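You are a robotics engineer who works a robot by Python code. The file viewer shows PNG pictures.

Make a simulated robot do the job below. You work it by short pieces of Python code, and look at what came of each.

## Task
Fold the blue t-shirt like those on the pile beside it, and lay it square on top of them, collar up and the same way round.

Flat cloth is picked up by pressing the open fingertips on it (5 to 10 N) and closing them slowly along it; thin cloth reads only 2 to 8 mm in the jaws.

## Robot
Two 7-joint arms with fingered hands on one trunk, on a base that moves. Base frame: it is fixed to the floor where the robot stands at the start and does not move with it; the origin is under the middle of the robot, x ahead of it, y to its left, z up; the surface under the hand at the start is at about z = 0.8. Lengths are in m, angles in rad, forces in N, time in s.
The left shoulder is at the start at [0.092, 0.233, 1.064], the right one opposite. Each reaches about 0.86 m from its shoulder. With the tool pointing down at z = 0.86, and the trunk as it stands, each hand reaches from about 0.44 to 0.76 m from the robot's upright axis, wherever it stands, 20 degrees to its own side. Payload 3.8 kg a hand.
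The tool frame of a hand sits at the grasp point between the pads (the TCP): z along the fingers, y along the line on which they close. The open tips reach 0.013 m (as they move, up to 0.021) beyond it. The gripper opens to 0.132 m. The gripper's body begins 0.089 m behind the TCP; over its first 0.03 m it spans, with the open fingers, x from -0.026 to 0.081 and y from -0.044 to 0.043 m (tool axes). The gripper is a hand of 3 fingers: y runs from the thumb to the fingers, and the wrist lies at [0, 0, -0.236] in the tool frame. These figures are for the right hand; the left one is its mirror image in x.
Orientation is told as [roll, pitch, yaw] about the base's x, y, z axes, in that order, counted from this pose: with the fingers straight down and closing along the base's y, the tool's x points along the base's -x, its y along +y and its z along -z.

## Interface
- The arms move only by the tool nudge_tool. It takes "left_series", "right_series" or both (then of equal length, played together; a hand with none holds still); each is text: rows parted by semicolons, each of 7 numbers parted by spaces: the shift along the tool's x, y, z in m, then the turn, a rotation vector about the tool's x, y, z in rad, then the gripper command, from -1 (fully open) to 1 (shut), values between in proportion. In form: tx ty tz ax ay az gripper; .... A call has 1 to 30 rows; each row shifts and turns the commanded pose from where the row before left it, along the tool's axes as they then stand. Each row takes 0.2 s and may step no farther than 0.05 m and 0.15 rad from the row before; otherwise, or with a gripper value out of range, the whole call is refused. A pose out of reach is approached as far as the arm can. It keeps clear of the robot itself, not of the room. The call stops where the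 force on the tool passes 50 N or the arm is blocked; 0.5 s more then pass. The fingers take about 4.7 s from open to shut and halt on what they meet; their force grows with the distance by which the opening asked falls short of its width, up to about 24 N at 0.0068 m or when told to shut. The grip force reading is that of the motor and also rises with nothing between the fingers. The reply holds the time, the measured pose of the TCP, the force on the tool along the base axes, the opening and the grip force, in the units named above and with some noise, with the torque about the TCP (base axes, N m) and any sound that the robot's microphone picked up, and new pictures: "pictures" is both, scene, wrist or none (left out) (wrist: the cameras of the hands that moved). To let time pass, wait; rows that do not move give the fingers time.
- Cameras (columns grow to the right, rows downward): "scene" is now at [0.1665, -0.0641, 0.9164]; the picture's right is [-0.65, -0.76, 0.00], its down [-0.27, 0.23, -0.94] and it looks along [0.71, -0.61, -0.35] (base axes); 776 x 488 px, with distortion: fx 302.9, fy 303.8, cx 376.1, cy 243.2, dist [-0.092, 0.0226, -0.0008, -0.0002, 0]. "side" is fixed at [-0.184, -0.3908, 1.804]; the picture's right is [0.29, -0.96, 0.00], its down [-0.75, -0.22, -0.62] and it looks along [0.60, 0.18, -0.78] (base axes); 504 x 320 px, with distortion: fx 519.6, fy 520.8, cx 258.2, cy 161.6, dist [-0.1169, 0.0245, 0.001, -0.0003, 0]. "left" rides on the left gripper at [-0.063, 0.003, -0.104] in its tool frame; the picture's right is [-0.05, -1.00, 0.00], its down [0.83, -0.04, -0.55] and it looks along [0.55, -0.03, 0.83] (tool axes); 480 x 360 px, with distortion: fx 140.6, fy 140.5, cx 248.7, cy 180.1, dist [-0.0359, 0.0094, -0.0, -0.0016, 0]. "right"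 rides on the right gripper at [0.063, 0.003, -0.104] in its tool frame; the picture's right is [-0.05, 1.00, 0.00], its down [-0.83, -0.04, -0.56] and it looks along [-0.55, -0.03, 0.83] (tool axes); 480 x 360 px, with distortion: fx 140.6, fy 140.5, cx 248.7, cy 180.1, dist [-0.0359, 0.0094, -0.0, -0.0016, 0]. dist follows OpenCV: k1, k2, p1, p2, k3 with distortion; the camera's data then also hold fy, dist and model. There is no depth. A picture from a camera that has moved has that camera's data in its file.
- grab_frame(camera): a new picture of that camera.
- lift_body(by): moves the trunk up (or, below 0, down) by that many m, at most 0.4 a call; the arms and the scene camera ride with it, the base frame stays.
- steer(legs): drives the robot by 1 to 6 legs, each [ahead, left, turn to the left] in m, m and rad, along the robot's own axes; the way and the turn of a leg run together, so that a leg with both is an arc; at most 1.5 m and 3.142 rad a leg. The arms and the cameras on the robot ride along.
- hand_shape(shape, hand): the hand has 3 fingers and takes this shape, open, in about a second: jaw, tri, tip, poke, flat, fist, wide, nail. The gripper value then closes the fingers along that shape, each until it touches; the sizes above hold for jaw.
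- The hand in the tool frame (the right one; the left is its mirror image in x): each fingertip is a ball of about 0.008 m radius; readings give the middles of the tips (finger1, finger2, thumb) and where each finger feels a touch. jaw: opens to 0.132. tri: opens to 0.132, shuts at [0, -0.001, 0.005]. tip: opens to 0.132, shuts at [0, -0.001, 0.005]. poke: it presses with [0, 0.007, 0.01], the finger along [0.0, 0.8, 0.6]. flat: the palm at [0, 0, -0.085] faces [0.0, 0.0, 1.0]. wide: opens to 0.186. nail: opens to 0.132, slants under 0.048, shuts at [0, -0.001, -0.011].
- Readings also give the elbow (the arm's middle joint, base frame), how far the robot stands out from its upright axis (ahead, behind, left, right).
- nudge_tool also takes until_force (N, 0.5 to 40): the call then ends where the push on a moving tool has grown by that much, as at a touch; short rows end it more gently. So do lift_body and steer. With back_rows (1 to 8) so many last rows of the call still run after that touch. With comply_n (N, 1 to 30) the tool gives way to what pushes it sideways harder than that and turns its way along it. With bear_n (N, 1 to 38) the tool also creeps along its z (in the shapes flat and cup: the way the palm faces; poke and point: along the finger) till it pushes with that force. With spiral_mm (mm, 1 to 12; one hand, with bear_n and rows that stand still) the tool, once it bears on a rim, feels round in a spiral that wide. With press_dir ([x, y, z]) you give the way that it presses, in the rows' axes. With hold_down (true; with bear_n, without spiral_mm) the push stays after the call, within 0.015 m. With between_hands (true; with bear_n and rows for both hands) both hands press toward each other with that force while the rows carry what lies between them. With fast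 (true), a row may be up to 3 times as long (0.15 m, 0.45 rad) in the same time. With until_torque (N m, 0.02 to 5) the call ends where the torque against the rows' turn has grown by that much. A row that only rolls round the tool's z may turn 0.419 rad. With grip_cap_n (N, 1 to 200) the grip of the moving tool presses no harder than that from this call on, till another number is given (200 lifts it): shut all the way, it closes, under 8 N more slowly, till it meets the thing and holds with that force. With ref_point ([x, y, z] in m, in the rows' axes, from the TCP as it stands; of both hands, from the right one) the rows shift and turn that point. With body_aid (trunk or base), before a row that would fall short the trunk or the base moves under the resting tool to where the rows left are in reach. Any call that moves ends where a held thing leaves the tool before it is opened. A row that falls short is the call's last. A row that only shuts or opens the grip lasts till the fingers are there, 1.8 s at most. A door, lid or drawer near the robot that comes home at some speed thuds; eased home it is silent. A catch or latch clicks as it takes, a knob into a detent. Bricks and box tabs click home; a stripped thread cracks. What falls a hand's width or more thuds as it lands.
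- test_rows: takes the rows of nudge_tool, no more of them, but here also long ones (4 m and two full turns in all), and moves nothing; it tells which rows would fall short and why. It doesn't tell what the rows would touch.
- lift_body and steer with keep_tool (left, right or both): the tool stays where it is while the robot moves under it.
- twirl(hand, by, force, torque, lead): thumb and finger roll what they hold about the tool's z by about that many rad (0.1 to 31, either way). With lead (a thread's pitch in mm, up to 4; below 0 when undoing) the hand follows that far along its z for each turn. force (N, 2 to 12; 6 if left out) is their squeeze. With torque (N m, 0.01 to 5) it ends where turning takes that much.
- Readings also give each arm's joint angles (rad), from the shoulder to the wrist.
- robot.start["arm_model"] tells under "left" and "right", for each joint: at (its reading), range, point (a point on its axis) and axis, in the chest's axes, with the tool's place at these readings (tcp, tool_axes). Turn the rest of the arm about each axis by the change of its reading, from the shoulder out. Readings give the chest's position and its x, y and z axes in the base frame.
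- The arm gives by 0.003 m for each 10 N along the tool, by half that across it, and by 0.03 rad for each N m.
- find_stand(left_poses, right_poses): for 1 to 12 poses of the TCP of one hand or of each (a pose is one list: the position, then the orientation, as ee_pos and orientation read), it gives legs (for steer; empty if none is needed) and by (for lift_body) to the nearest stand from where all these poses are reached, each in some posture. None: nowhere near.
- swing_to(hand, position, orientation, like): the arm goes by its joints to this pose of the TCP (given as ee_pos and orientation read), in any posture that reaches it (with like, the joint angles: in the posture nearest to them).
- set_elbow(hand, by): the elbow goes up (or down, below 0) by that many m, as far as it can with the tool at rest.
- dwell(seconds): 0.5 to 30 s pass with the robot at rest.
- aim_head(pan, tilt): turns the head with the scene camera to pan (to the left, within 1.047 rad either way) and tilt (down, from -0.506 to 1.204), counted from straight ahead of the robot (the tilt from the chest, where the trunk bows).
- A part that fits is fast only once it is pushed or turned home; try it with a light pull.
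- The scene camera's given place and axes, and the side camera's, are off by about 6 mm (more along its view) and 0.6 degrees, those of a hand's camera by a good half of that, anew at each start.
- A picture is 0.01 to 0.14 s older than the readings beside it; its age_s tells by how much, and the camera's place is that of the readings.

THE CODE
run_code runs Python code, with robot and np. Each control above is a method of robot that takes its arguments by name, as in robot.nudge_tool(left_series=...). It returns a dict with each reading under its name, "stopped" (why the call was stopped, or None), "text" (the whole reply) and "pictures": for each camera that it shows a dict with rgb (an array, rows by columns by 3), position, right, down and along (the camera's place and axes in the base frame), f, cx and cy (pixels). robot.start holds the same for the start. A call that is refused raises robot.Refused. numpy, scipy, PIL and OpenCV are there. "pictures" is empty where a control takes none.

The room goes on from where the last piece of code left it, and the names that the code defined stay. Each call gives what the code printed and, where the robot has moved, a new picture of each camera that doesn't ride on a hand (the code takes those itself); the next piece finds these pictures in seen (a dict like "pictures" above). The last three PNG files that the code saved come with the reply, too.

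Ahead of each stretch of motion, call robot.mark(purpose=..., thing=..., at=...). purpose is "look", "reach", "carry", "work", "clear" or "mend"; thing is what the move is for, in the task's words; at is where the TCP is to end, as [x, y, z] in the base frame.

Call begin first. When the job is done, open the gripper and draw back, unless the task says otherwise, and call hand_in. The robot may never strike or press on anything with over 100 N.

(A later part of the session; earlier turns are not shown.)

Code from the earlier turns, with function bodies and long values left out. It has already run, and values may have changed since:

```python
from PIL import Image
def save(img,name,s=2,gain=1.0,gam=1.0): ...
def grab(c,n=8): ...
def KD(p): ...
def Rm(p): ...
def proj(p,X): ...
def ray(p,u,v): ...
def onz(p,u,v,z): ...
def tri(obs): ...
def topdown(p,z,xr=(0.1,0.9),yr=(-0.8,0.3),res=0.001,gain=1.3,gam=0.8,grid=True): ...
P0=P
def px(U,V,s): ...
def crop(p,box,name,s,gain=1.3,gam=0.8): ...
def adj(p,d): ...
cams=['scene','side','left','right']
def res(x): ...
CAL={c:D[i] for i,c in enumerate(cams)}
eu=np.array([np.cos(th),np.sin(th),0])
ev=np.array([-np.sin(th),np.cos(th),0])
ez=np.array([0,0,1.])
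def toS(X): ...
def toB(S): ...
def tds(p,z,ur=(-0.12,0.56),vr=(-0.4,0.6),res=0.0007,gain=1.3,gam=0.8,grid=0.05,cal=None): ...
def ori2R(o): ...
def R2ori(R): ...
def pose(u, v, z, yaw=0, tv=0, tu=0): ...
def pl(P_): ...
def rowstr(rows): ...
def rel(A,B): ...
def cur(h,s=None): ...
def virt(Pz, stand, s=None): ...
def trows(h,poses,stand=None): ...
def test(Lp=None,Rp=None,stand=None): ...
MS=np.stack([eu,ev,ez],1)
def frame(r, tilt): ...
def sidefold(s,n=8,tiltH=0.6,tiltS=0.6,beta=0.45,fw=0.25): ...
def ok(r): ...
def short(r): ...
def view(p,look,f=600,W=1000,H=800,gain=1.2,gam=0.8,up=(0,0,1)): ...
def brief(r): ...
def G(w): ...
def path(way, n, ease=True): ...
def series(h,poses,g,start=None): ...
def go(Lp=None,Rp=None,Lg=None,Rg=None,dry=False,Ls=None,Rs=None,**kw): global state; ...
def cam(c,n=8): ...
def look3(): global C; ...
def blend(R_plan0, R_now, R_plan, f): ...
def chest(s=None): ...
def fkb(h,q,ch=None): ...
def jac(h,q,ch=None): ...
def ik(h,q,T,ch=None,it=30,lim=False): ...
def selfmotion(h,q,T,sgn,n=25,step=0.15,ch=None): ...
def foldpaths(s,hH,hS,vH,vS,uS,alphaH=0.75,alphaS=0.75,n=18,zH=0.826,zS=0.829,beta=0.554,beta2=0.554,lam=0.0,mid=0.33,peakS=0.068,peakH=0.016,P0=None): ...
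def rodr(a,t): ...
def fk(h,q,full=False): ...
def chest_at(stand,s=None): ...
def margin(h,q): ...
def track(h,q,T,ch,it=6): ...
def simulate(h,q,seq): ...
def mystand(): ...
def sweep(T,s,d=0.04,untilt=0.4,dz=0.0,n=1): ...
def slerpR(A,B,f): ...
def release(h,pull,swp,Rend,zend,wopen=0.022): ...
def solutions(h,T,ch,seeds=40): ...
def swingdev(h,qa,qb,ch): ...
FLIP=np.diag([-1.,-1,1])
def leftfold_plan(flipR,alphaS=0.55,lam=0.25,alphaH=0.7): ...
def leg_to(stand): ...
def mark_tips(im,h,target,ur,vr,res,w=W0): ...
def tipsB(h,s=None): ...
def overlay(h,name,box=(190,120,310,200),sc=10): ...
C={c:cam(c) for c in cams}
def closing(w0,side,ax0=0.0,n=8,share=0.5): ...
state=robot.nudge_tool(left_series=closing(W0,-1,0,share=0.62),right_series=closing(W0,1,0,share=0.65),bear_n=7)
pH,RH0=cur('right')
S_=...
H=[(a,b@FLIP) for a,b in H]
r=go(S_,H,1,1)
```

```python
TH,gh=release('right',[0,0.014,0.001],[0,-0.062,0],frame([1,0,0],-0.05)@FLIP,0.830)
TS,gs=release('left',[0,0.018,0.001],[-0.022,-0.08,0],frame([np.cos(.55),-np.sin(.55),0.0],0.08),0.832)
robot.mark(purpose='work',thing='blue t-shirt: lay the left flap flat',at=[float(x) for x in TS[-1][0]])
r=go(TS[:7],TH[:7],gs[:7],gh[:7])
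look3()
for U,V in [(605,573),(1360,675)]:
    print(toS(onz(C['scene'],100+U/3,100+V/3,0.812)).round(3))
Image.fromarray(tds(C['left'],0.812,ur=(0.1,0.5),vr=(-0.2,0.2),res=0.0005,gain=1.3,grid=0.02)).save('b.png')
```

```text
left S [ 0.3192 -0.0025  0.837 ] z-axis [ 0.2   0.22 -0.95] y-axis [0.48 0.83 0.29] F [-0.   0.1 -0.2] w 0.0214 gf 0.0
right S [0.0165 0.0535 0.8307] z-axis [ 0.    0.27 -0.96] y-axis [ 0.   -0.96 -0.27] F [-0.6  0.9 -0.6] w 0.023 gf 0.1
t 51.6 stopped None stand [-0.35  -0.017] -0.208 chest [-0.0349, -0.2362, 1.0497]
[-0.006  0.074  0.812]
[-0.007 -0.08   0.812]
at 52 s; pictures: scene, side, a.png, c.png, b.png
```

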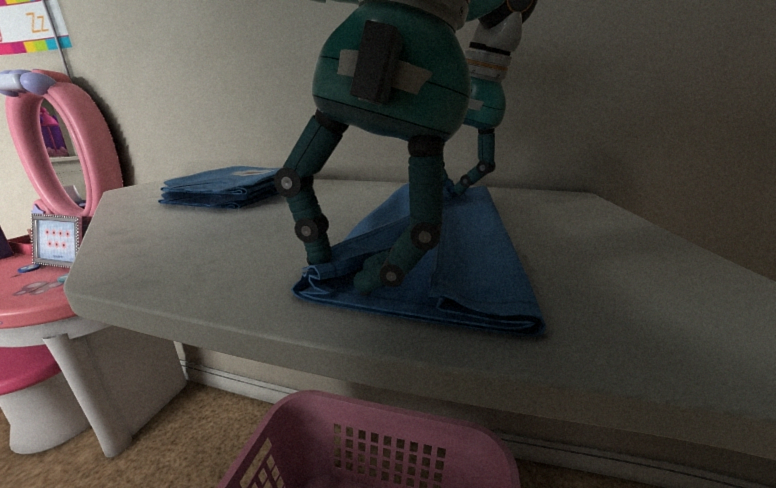

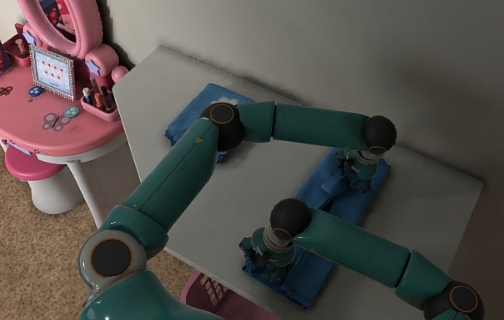

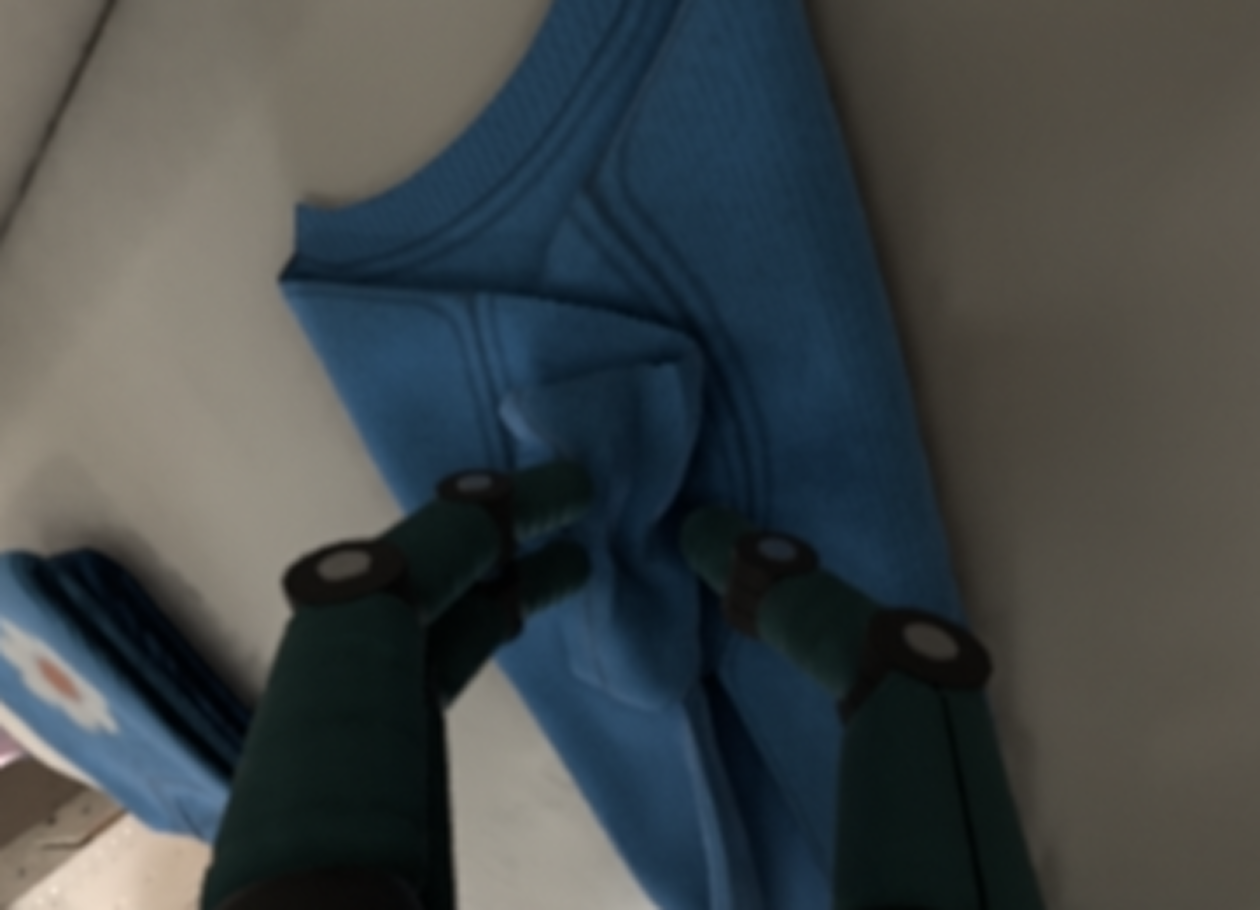

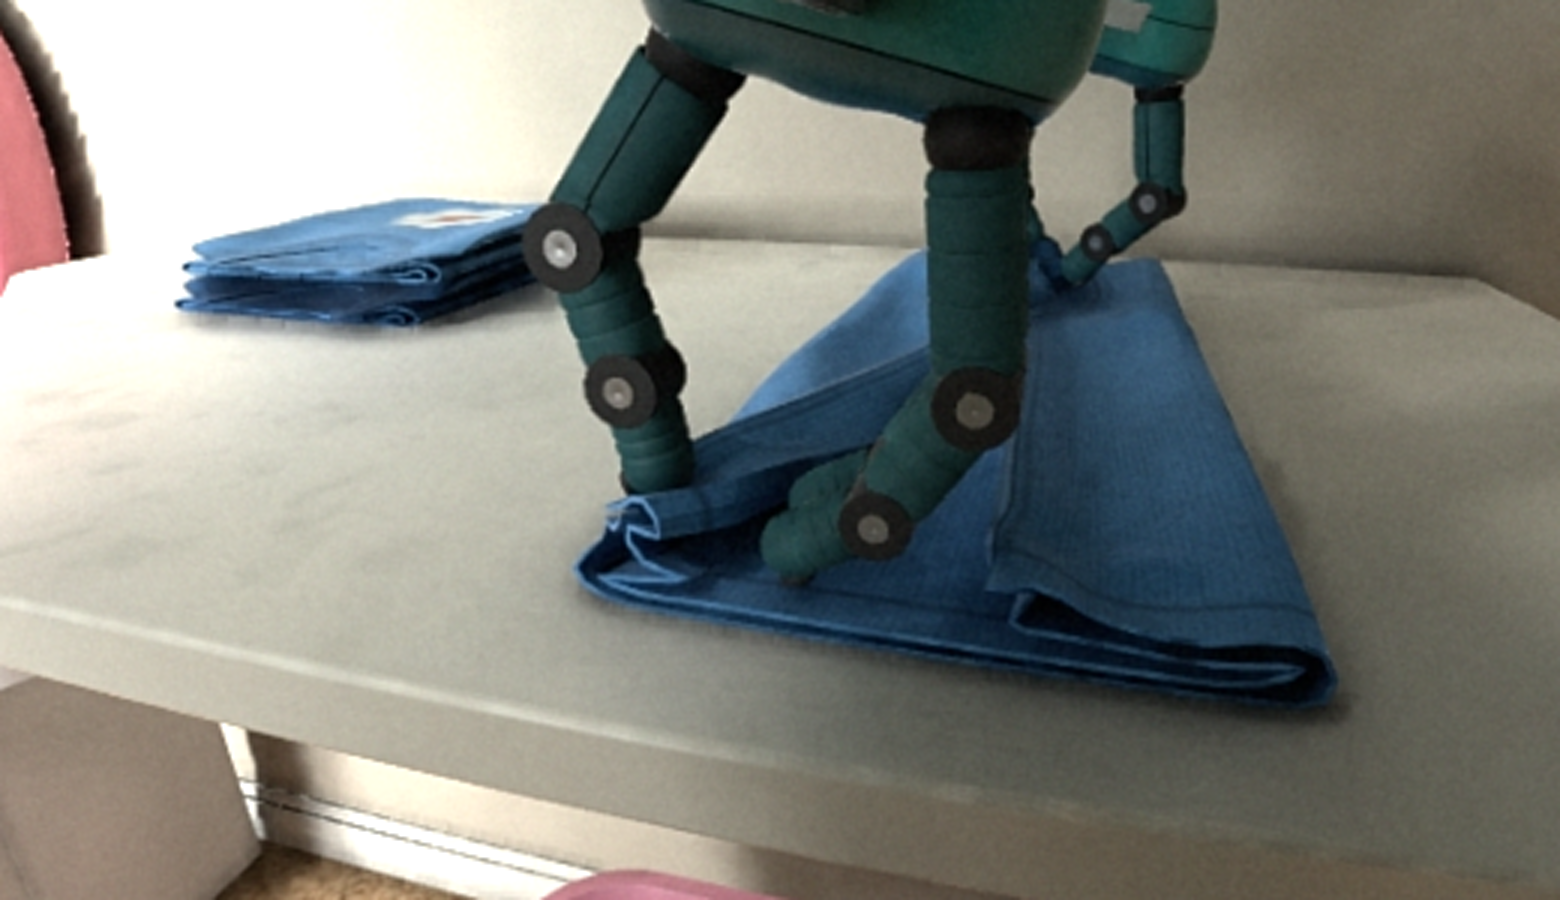

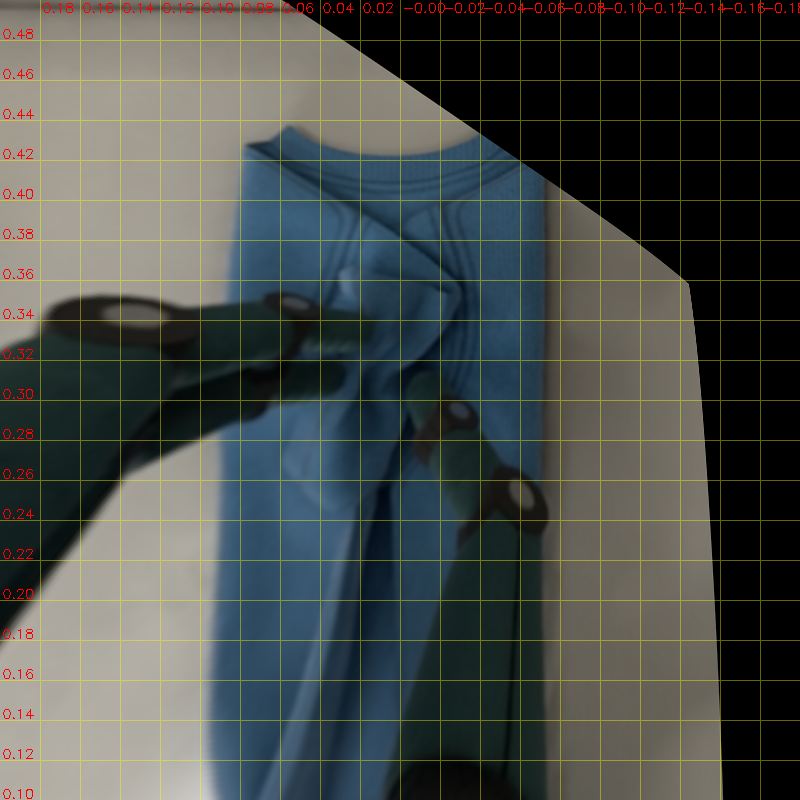

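```python
r=go(TS[7:],TH[7:],gs[7:],gh[7:])
look3()
Image.fromarray(tds(C['left'],0.812,ur=(0.1,0.5),vr=(-0.2,0.2),res=0.0005,gain=1.3,grid=0.02)).save('b.png')
```

```text
left S [ 0.3012 -0.0659  0.8314] z-axis [ 0.04  0.07 -1.  ] y-axis [0.52 0.85 0.08] F [ 0.1  0.3 -0.1] w 0.0216 gf 0.1
right S [0.0177 0.0042 0.8307] z-axis [-0.   -0.04 -1.  ] y-axis [-0.   -1.    0.04] F [-0.3  0.5 -0.2] w 0.0222 gf 0.1
t 53.0 stopped None stand [-0.35  -0.017] -0.208 chest [-0.0349, -0.2364, 1.0497]
at 53 s; pictures: scene, side, a.png, c.png, b.png
```

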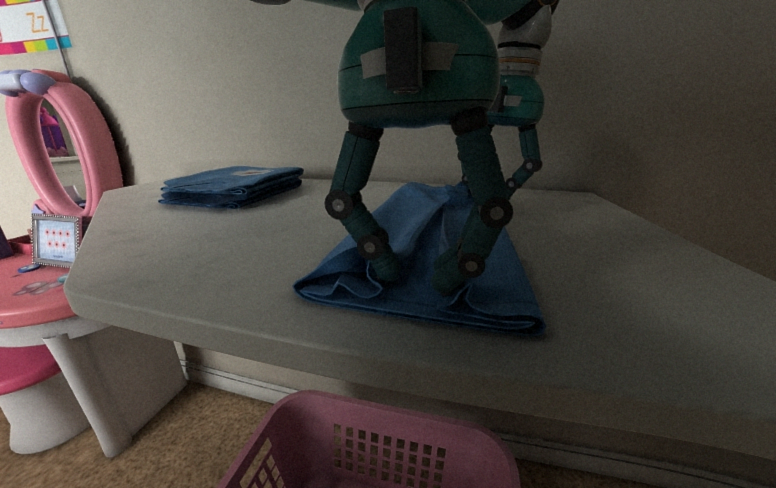

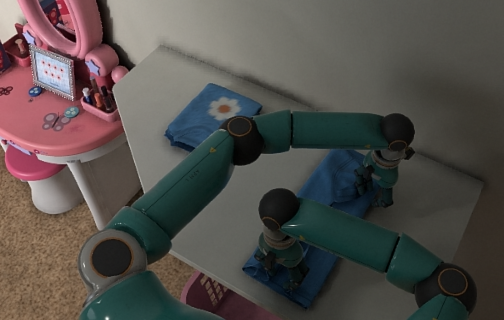

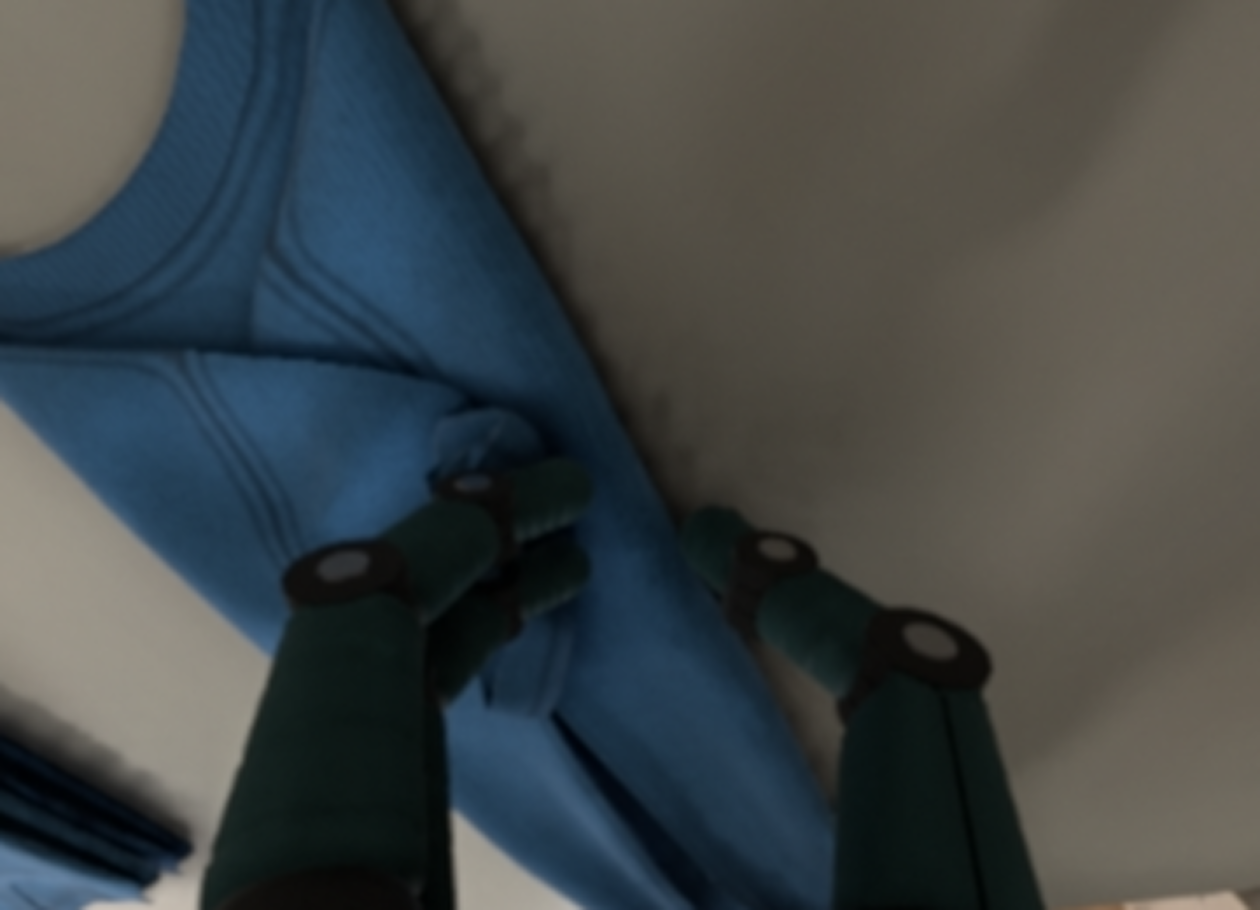

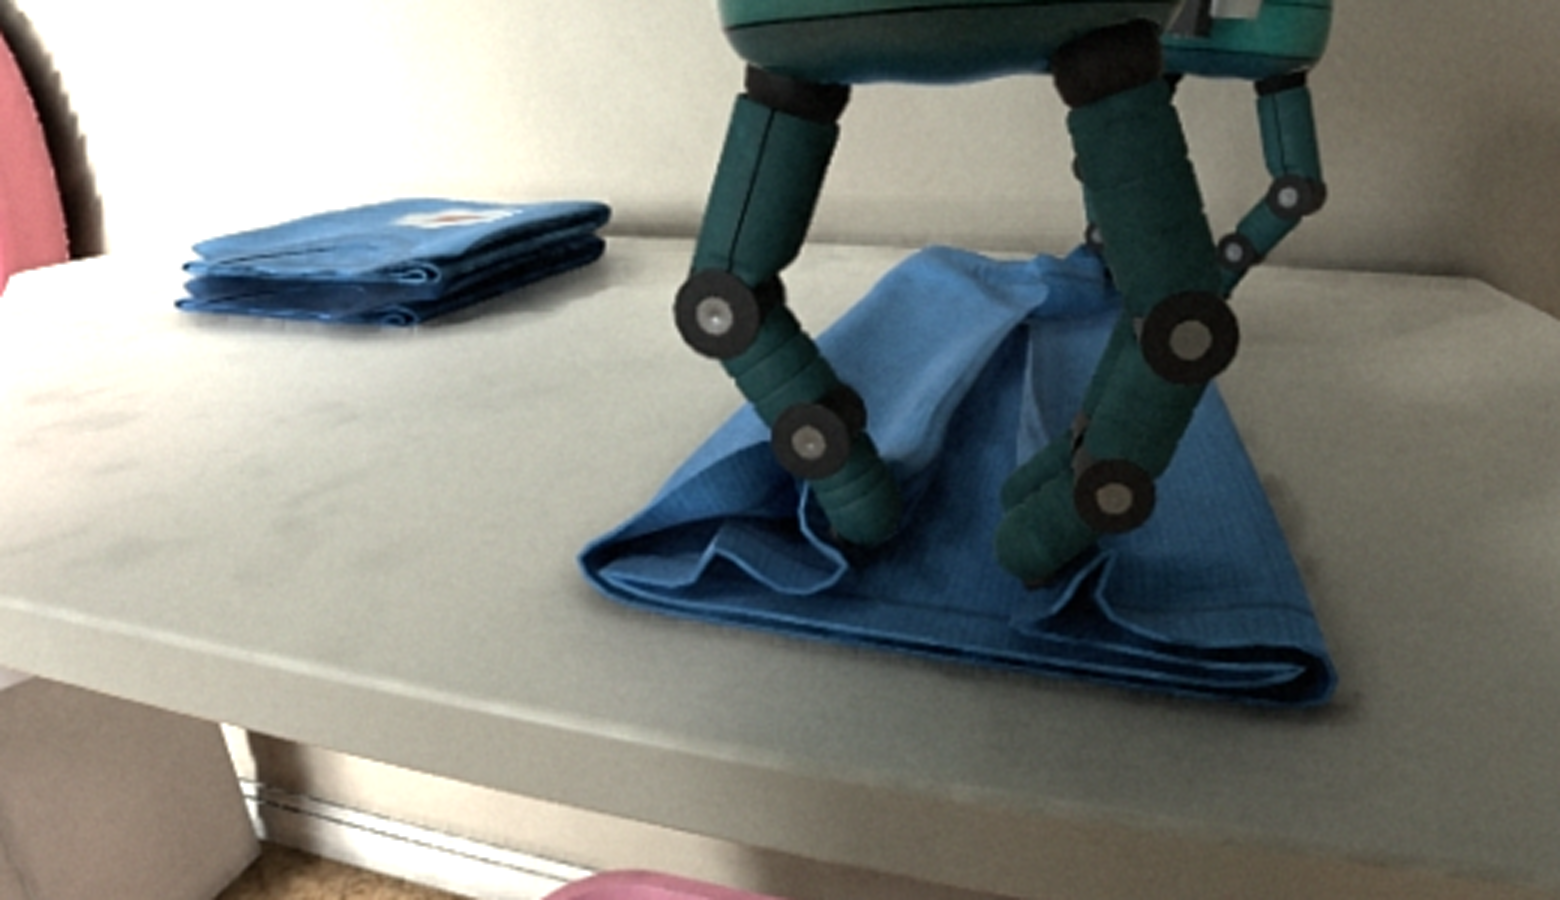

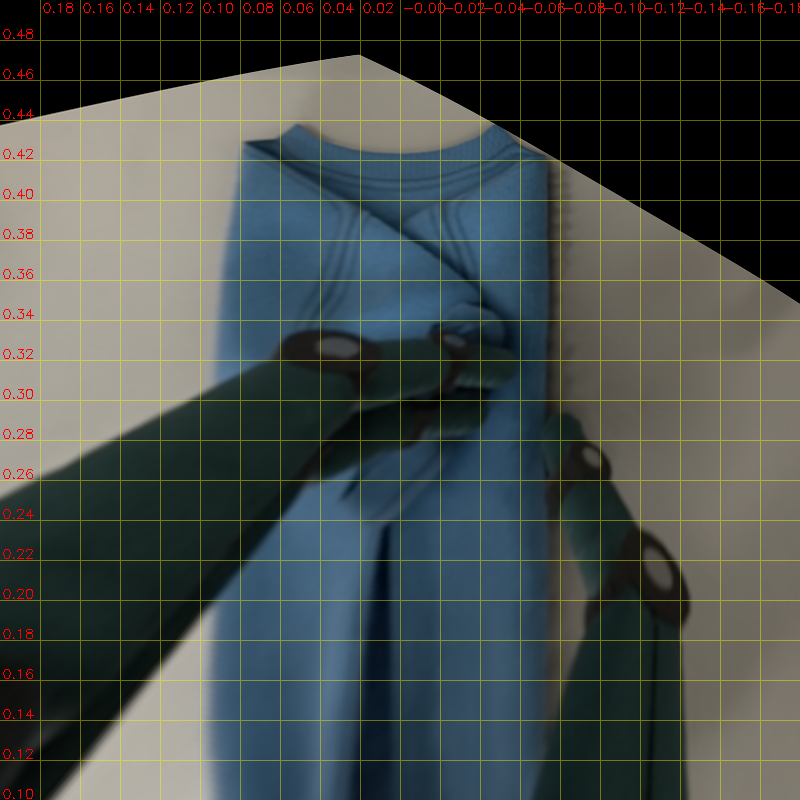

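```python
def toRob(p,s):
    x,y,hd=s['robot x, y, heading']; Rz=rodr(ez,-hd); q=dict(p)
    q['position']=Rz@(p['position']-[x,y,0])
    for k in ('right','down','along'): q[k]=Rz@p[k]
    return q
A_=toRob(adj(P0['left'],CAL['left']),robot.start); B_=toRob(C['right'],state)
print(A_['position'],B_['position'])
Image.fromarray(view(A_,[0.15,0,0.85],f=700,W=900,H=800)).save('a.png')
Image.fromarray(view(B_,[0.15,0,0.85],f=500,W=900,H=800,gain=1.5)).save('b.png')
def hf(u,v,z,lean=0.0,splay=0.0):
    # closing along u, thumb far; lean>0: fingers point toward +u ; splay>0: fingers point toward -v
    R=MS@np.stack([[0,-1.,0],[-1.,0,0],[0,0,-1.]],1)
    return toB([u,v,z]),rodr(eu,-splay)@rodr(ev,-lean)@R
print(np.linalg.det(hf(0,0,0)[1]),MS.T@hf(0,0,0,0.3,0.2)[1][:,2])
for ub in (-0.32,-0.30,-0.28,-0.26,-0.24):
  for sp in (0.0,0.15):
    Lq=[hf(0.30,0.10,0.92,0,sp),hf(0.397,0.065,0.86,-0.07,sp),hf(0.397,0.065,0.815,-0.07,sp)]
    Rq=[hf(0.2,-0.09,0.92,0,-sp),hf(0.397,-0.045,0.86,-0.07,-sp),hf(0.397,-0.045,0.815,-0.07,-sp)]
    print(ub,sp,short(test(Lp=Lq,Rp=Rq,stand=(ub,0.01,0))))
```

```text
[ 0.4357763  -0.05010374  1.10580594] [0.41490343 0.10830368 0.93675091]
1.0 [ 0.29552021 -0.18979606 -0.93629336]
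-0.32 0.0 l:row 2, 3 (row 2: the arm is stretched; short by 0.044 m and 0.035 rad; no clear posture reaches | r:row 2, 3 (row 2: the arm is stretched; short by 0.042 m and 0.017 rad; no clear posture reaches
-0.32 0.15 l:row 2, 3 (row 2: the arm is stretched; short by 0.034 m and 0.017 rad; no clear posture reaches | r:row 2, 3 (row 2: the arm is stretched; short by 0.033 m and 0.017 rad; no clear posture reaches
-0.3 0.0 l:row 2, 3 (row 2: the arm is stretched; short by 0.023 m and 0.017 rad; no clear posture reaches | r:row 2, 3 (row 2: the arm is stretched; short by 0.024 m and 0.0 rad; no clear posture reaches t
-0.3 0.15 l:row 2, 3 (row 2: the arm is stretched; short by 0.013 m and 0.0 rad; the last pose is in reach  | r:row 2, 3 (row 2: the arm is stretched; short by 0.014 m and 0.0 rad; the last pose is in reach 
-0.28 0.0 l:row 2 (row 2: the arm is stretched; short by 0.003 m and 0.0 rad; the last pose is in reach wit | r:row 2, 3 (row 2: the arm is stretched; short by 0.004 m and 0.0 rad; the last pose is in reach 
-0.28 0.15 OK
-0.26 0.0 OK
-0.26 0.15 OK
-0.24 0.0 OK
-0.24 0.15 OK
at 53 s; pictures: scene, side, a.png, b.png
```

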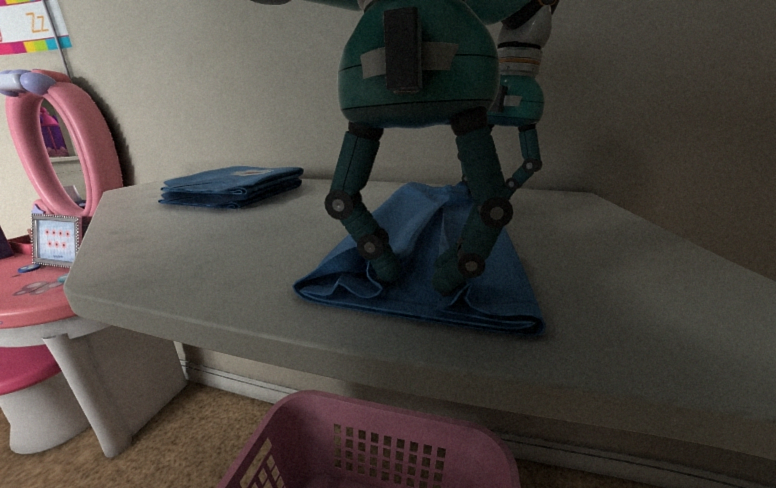

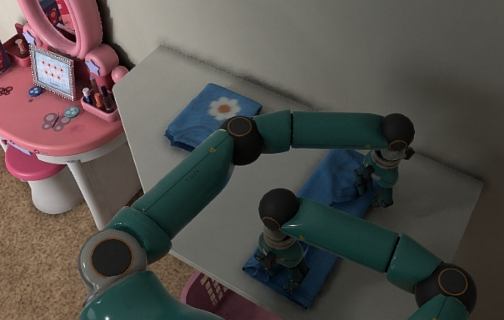

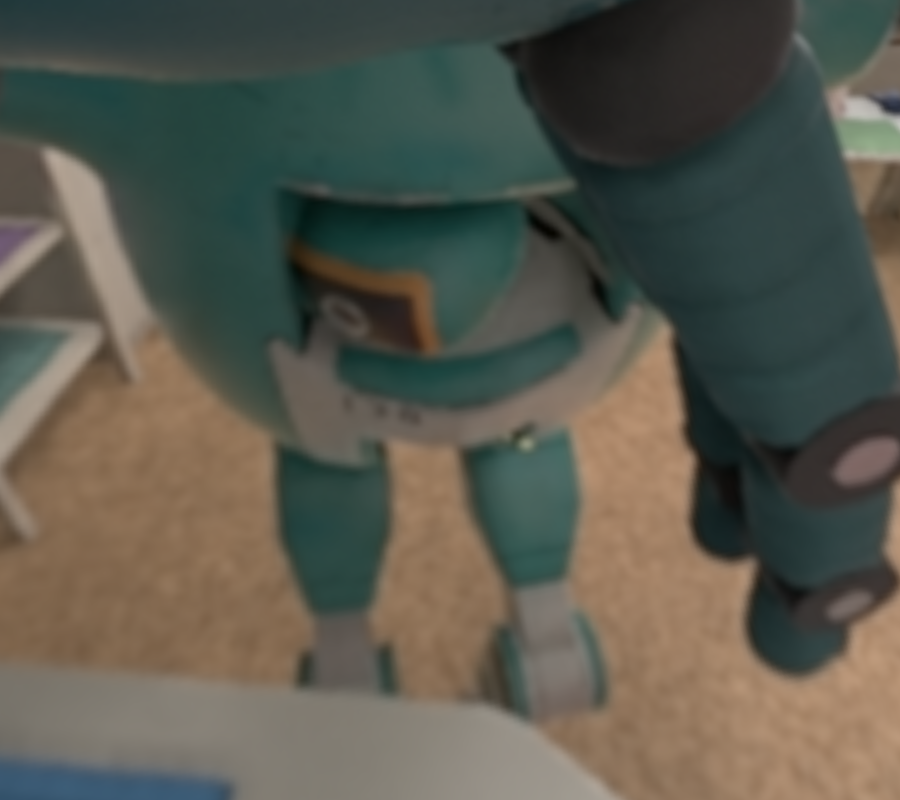

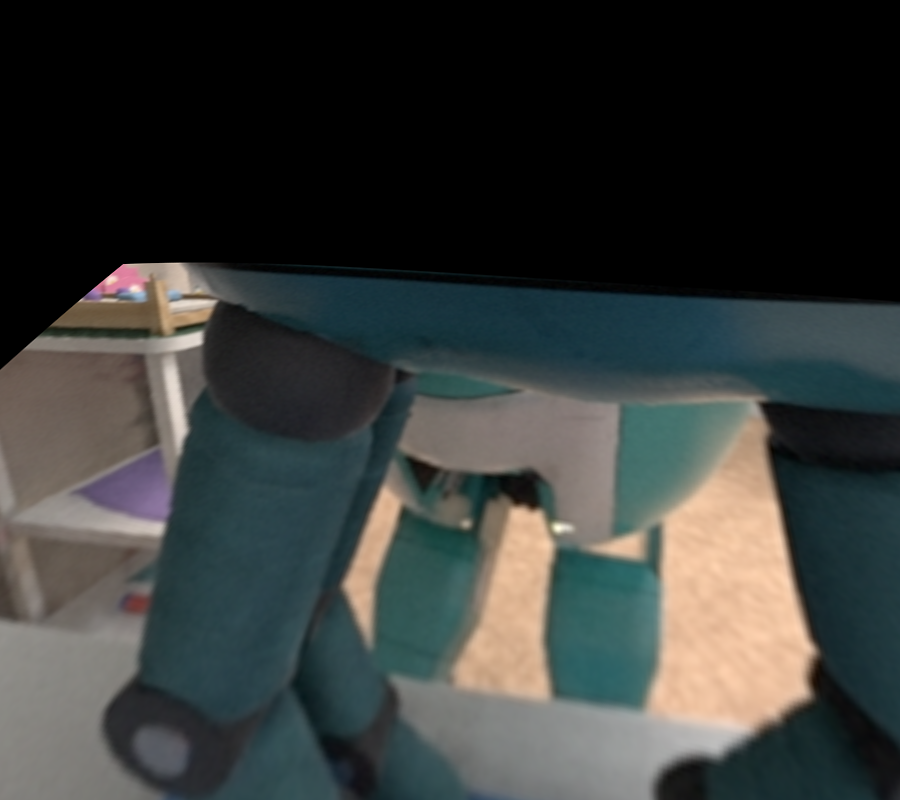

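```python
def vray(p,look,f,W,H,U,V):
    a=np.array(look,float)-p['position']; a/=np.linalg.norm(a); r=np.cross(a,ez); r/=np.linalg.norm(r); d=np.cross(a,r)
    return tuple(proj(p,p['position']+a+(U-W/2)/f*r+(V-H/2)/f*d))
for (a,b) in [((525,440),(563,527)),((445,445),(490,470)),((445,406),(470,398))]:
    print(tri([(A_,)+vray(A_,[0.15,0,0.85],700,900,800,*a),(B_,)+vray(B_,[0.15,0,0.85],500,900,800,*b)]))
print(toRob(C['scene'],state)['position'])
```

```text
(array([0.08979609, 0.06467138, 0.74674709]), [array([ 0.4, -0.5]), array([-0.6,  0.7])])
(array([0.1109181 , 0.00780854, 0.78379631]), [array([-1.7,  1.8]), array([ 2.3, -2.9])])
(array([0.14018325, 0.00313432, 0.84422839]), [array([-1.9,  1.9]), array([ 2.7, -3.7])])
[0.18207506 0.03737749 0.91320484]
at 53 s; pictures: none, as the robot has not moved
```

```python
sC=np.array([-0.255,0.01,0.0])
TLw=virt(hf(0.30,0.10,0.92,0,0.1),sC); TRw=virt(hf(0.30,-0.09,0.92,0,-0.1),sC)
pL,RL=cur('left'); pR,RR=cur('right')
LpL=[(pL+MS@np.array(d),RL) for d in ([-0.003,-0.010,0.0],[-0.006,-0.021,0.003],[-0.012,-0.028,0.014],[-0.02,-0.028,0.032])]
RpL=[(pR+MS@np.array(d),RR) for d in ([0.0,-0.006,0.003],[0.001,-0.014,0.009],[0.004,-0.026,0.021],[0.012,-0.045,0.037])]
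LpL+=path([LpL[-1],TLw],14,ease=False); RpL+=path([RpL[-1],TRw],14,ease=False)
print(max(np.linalg.norm(rel(a,b)[3:]) for a,b in zip(LpL[:-1],LpL[1:])))
print(short(test(Lp=LpL,Rp=RpL)))
robot.mark(purpose='clear',thing='blue t-shirt',at=[float(x) for x in TLw[0]])
gg=[G(0.022)]*4+[G(0.044)]*14
r=go(LpL[:7],RpL[:7],gg[:7],gg[:7])
look3()
Image.fromarray(tds(C['left'],0.812,ur=(0.1,0.5),vr=(-0.2,0.2),res=0.0005,gain=1.3,grid=0.02)).save('b.png')
```

```text
0.13690114448308946
OK
left S [ 0.2663 -0.0833  0.8763] z-axis [ 0.01  0.04 -1.  ] y-axis [0.14 0.99 0.04] F [0.3 0.1 0.4] w 0.0432 gf 0.1
right S [ 0.0609 -0.0809  0.8788] z-axis [-0.02 -0.02 -1.  ] y-axis [-0.38 -0.93  0.02] F [-0.5  0.5  0.2] w 0.0438 gf 0.2
t 55.2 stopped None stand [-0.35  -0.017] -0.208 chest [-0.0344, -0.2363, 1.0491]
at 55 s; pictures: scene, side, a.png, c.png, b.png
```

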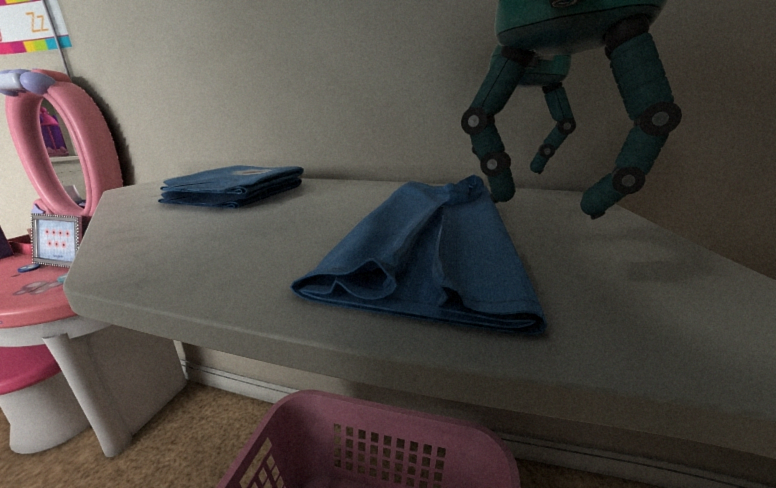

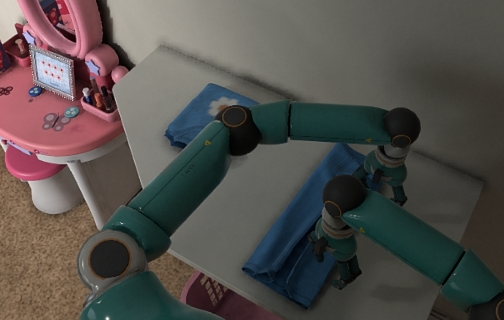

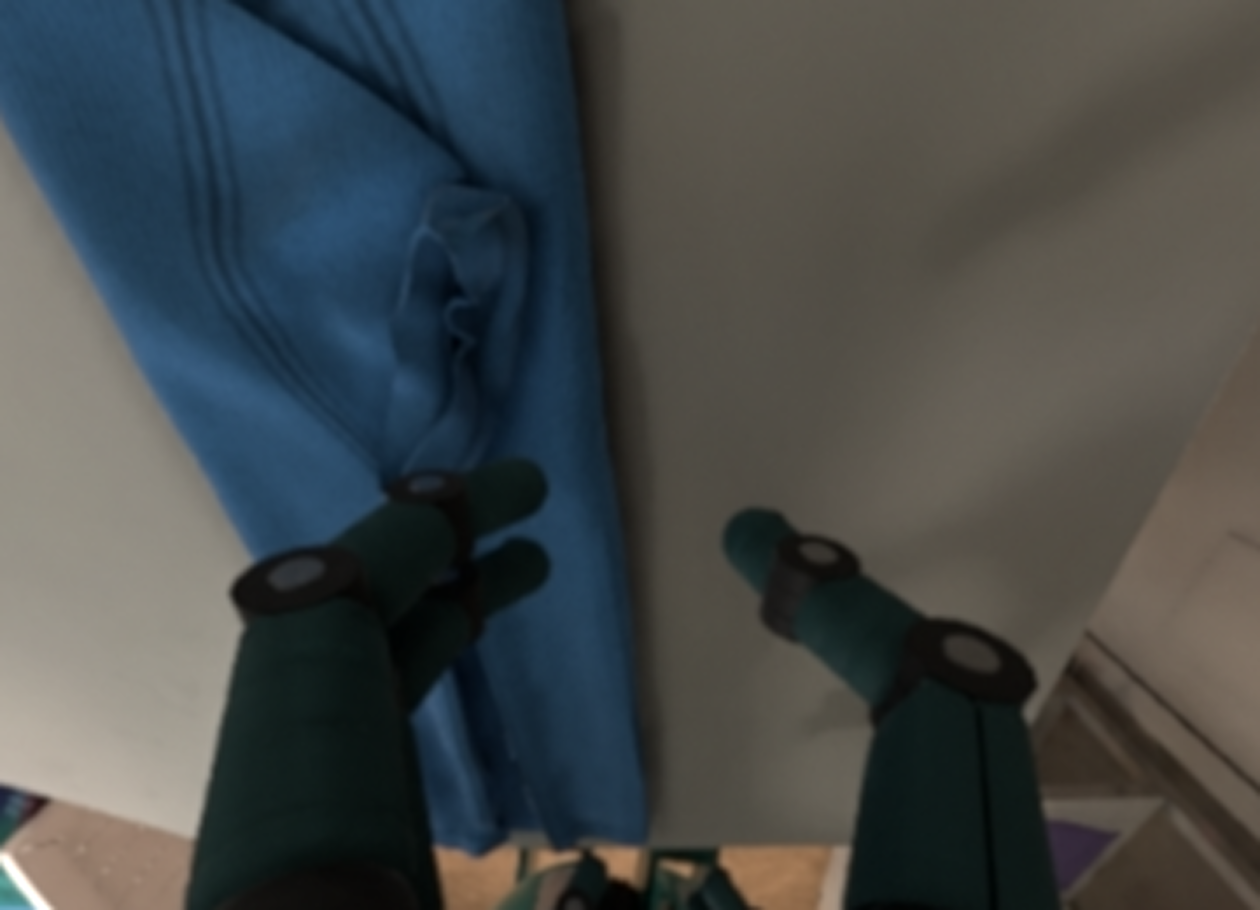

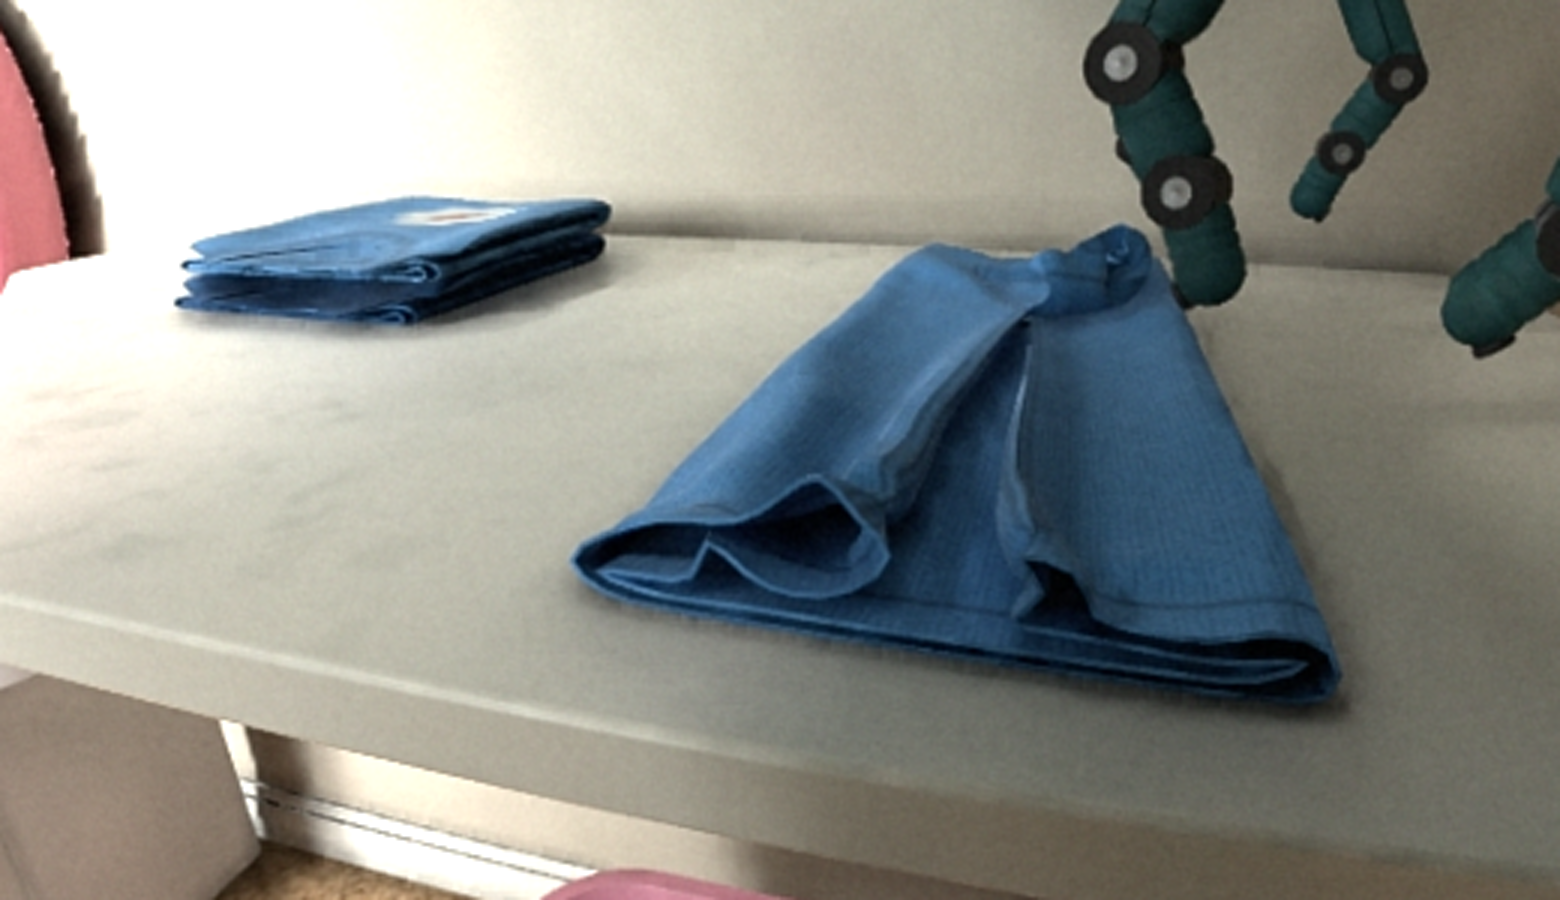

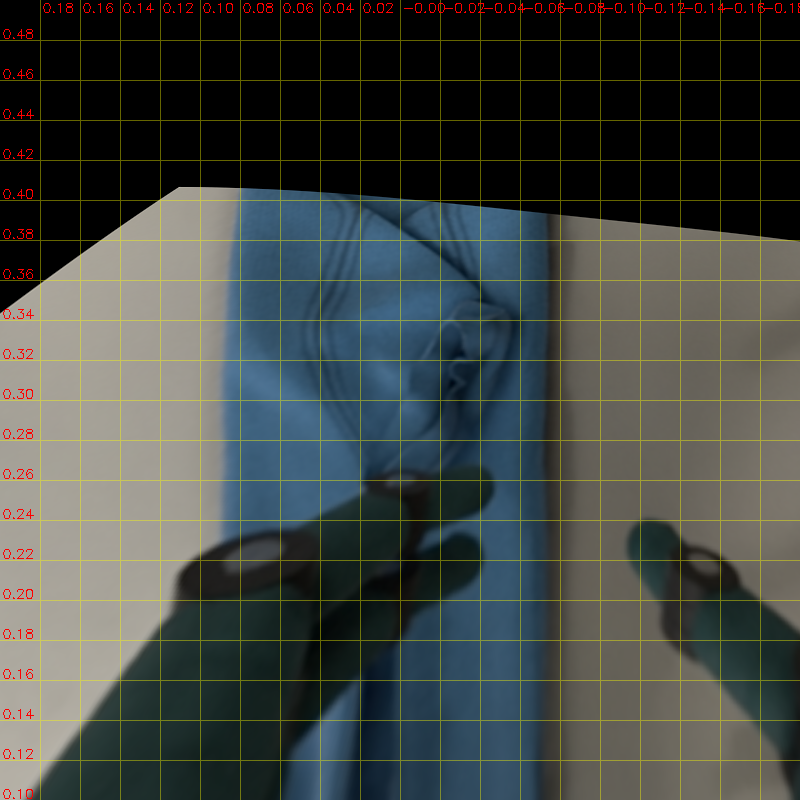

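```python
C={c:cam(c,24) for c in cams}
crop(C['left'],(150,50,260,170),'a.png',9,1.9)
crop(C['scene'],(400,160,520,230),'b.png',11,2.6)
Image.fromarray(tds(C['right'],0.812,ur=(-0.05,0.25),vr=(-0.12,0.14),res=0.0003,gain=1.3,grid=0.02)).save('c.png')
```

```text
at 55 s; pictures: a.png, b.png, c.png
```

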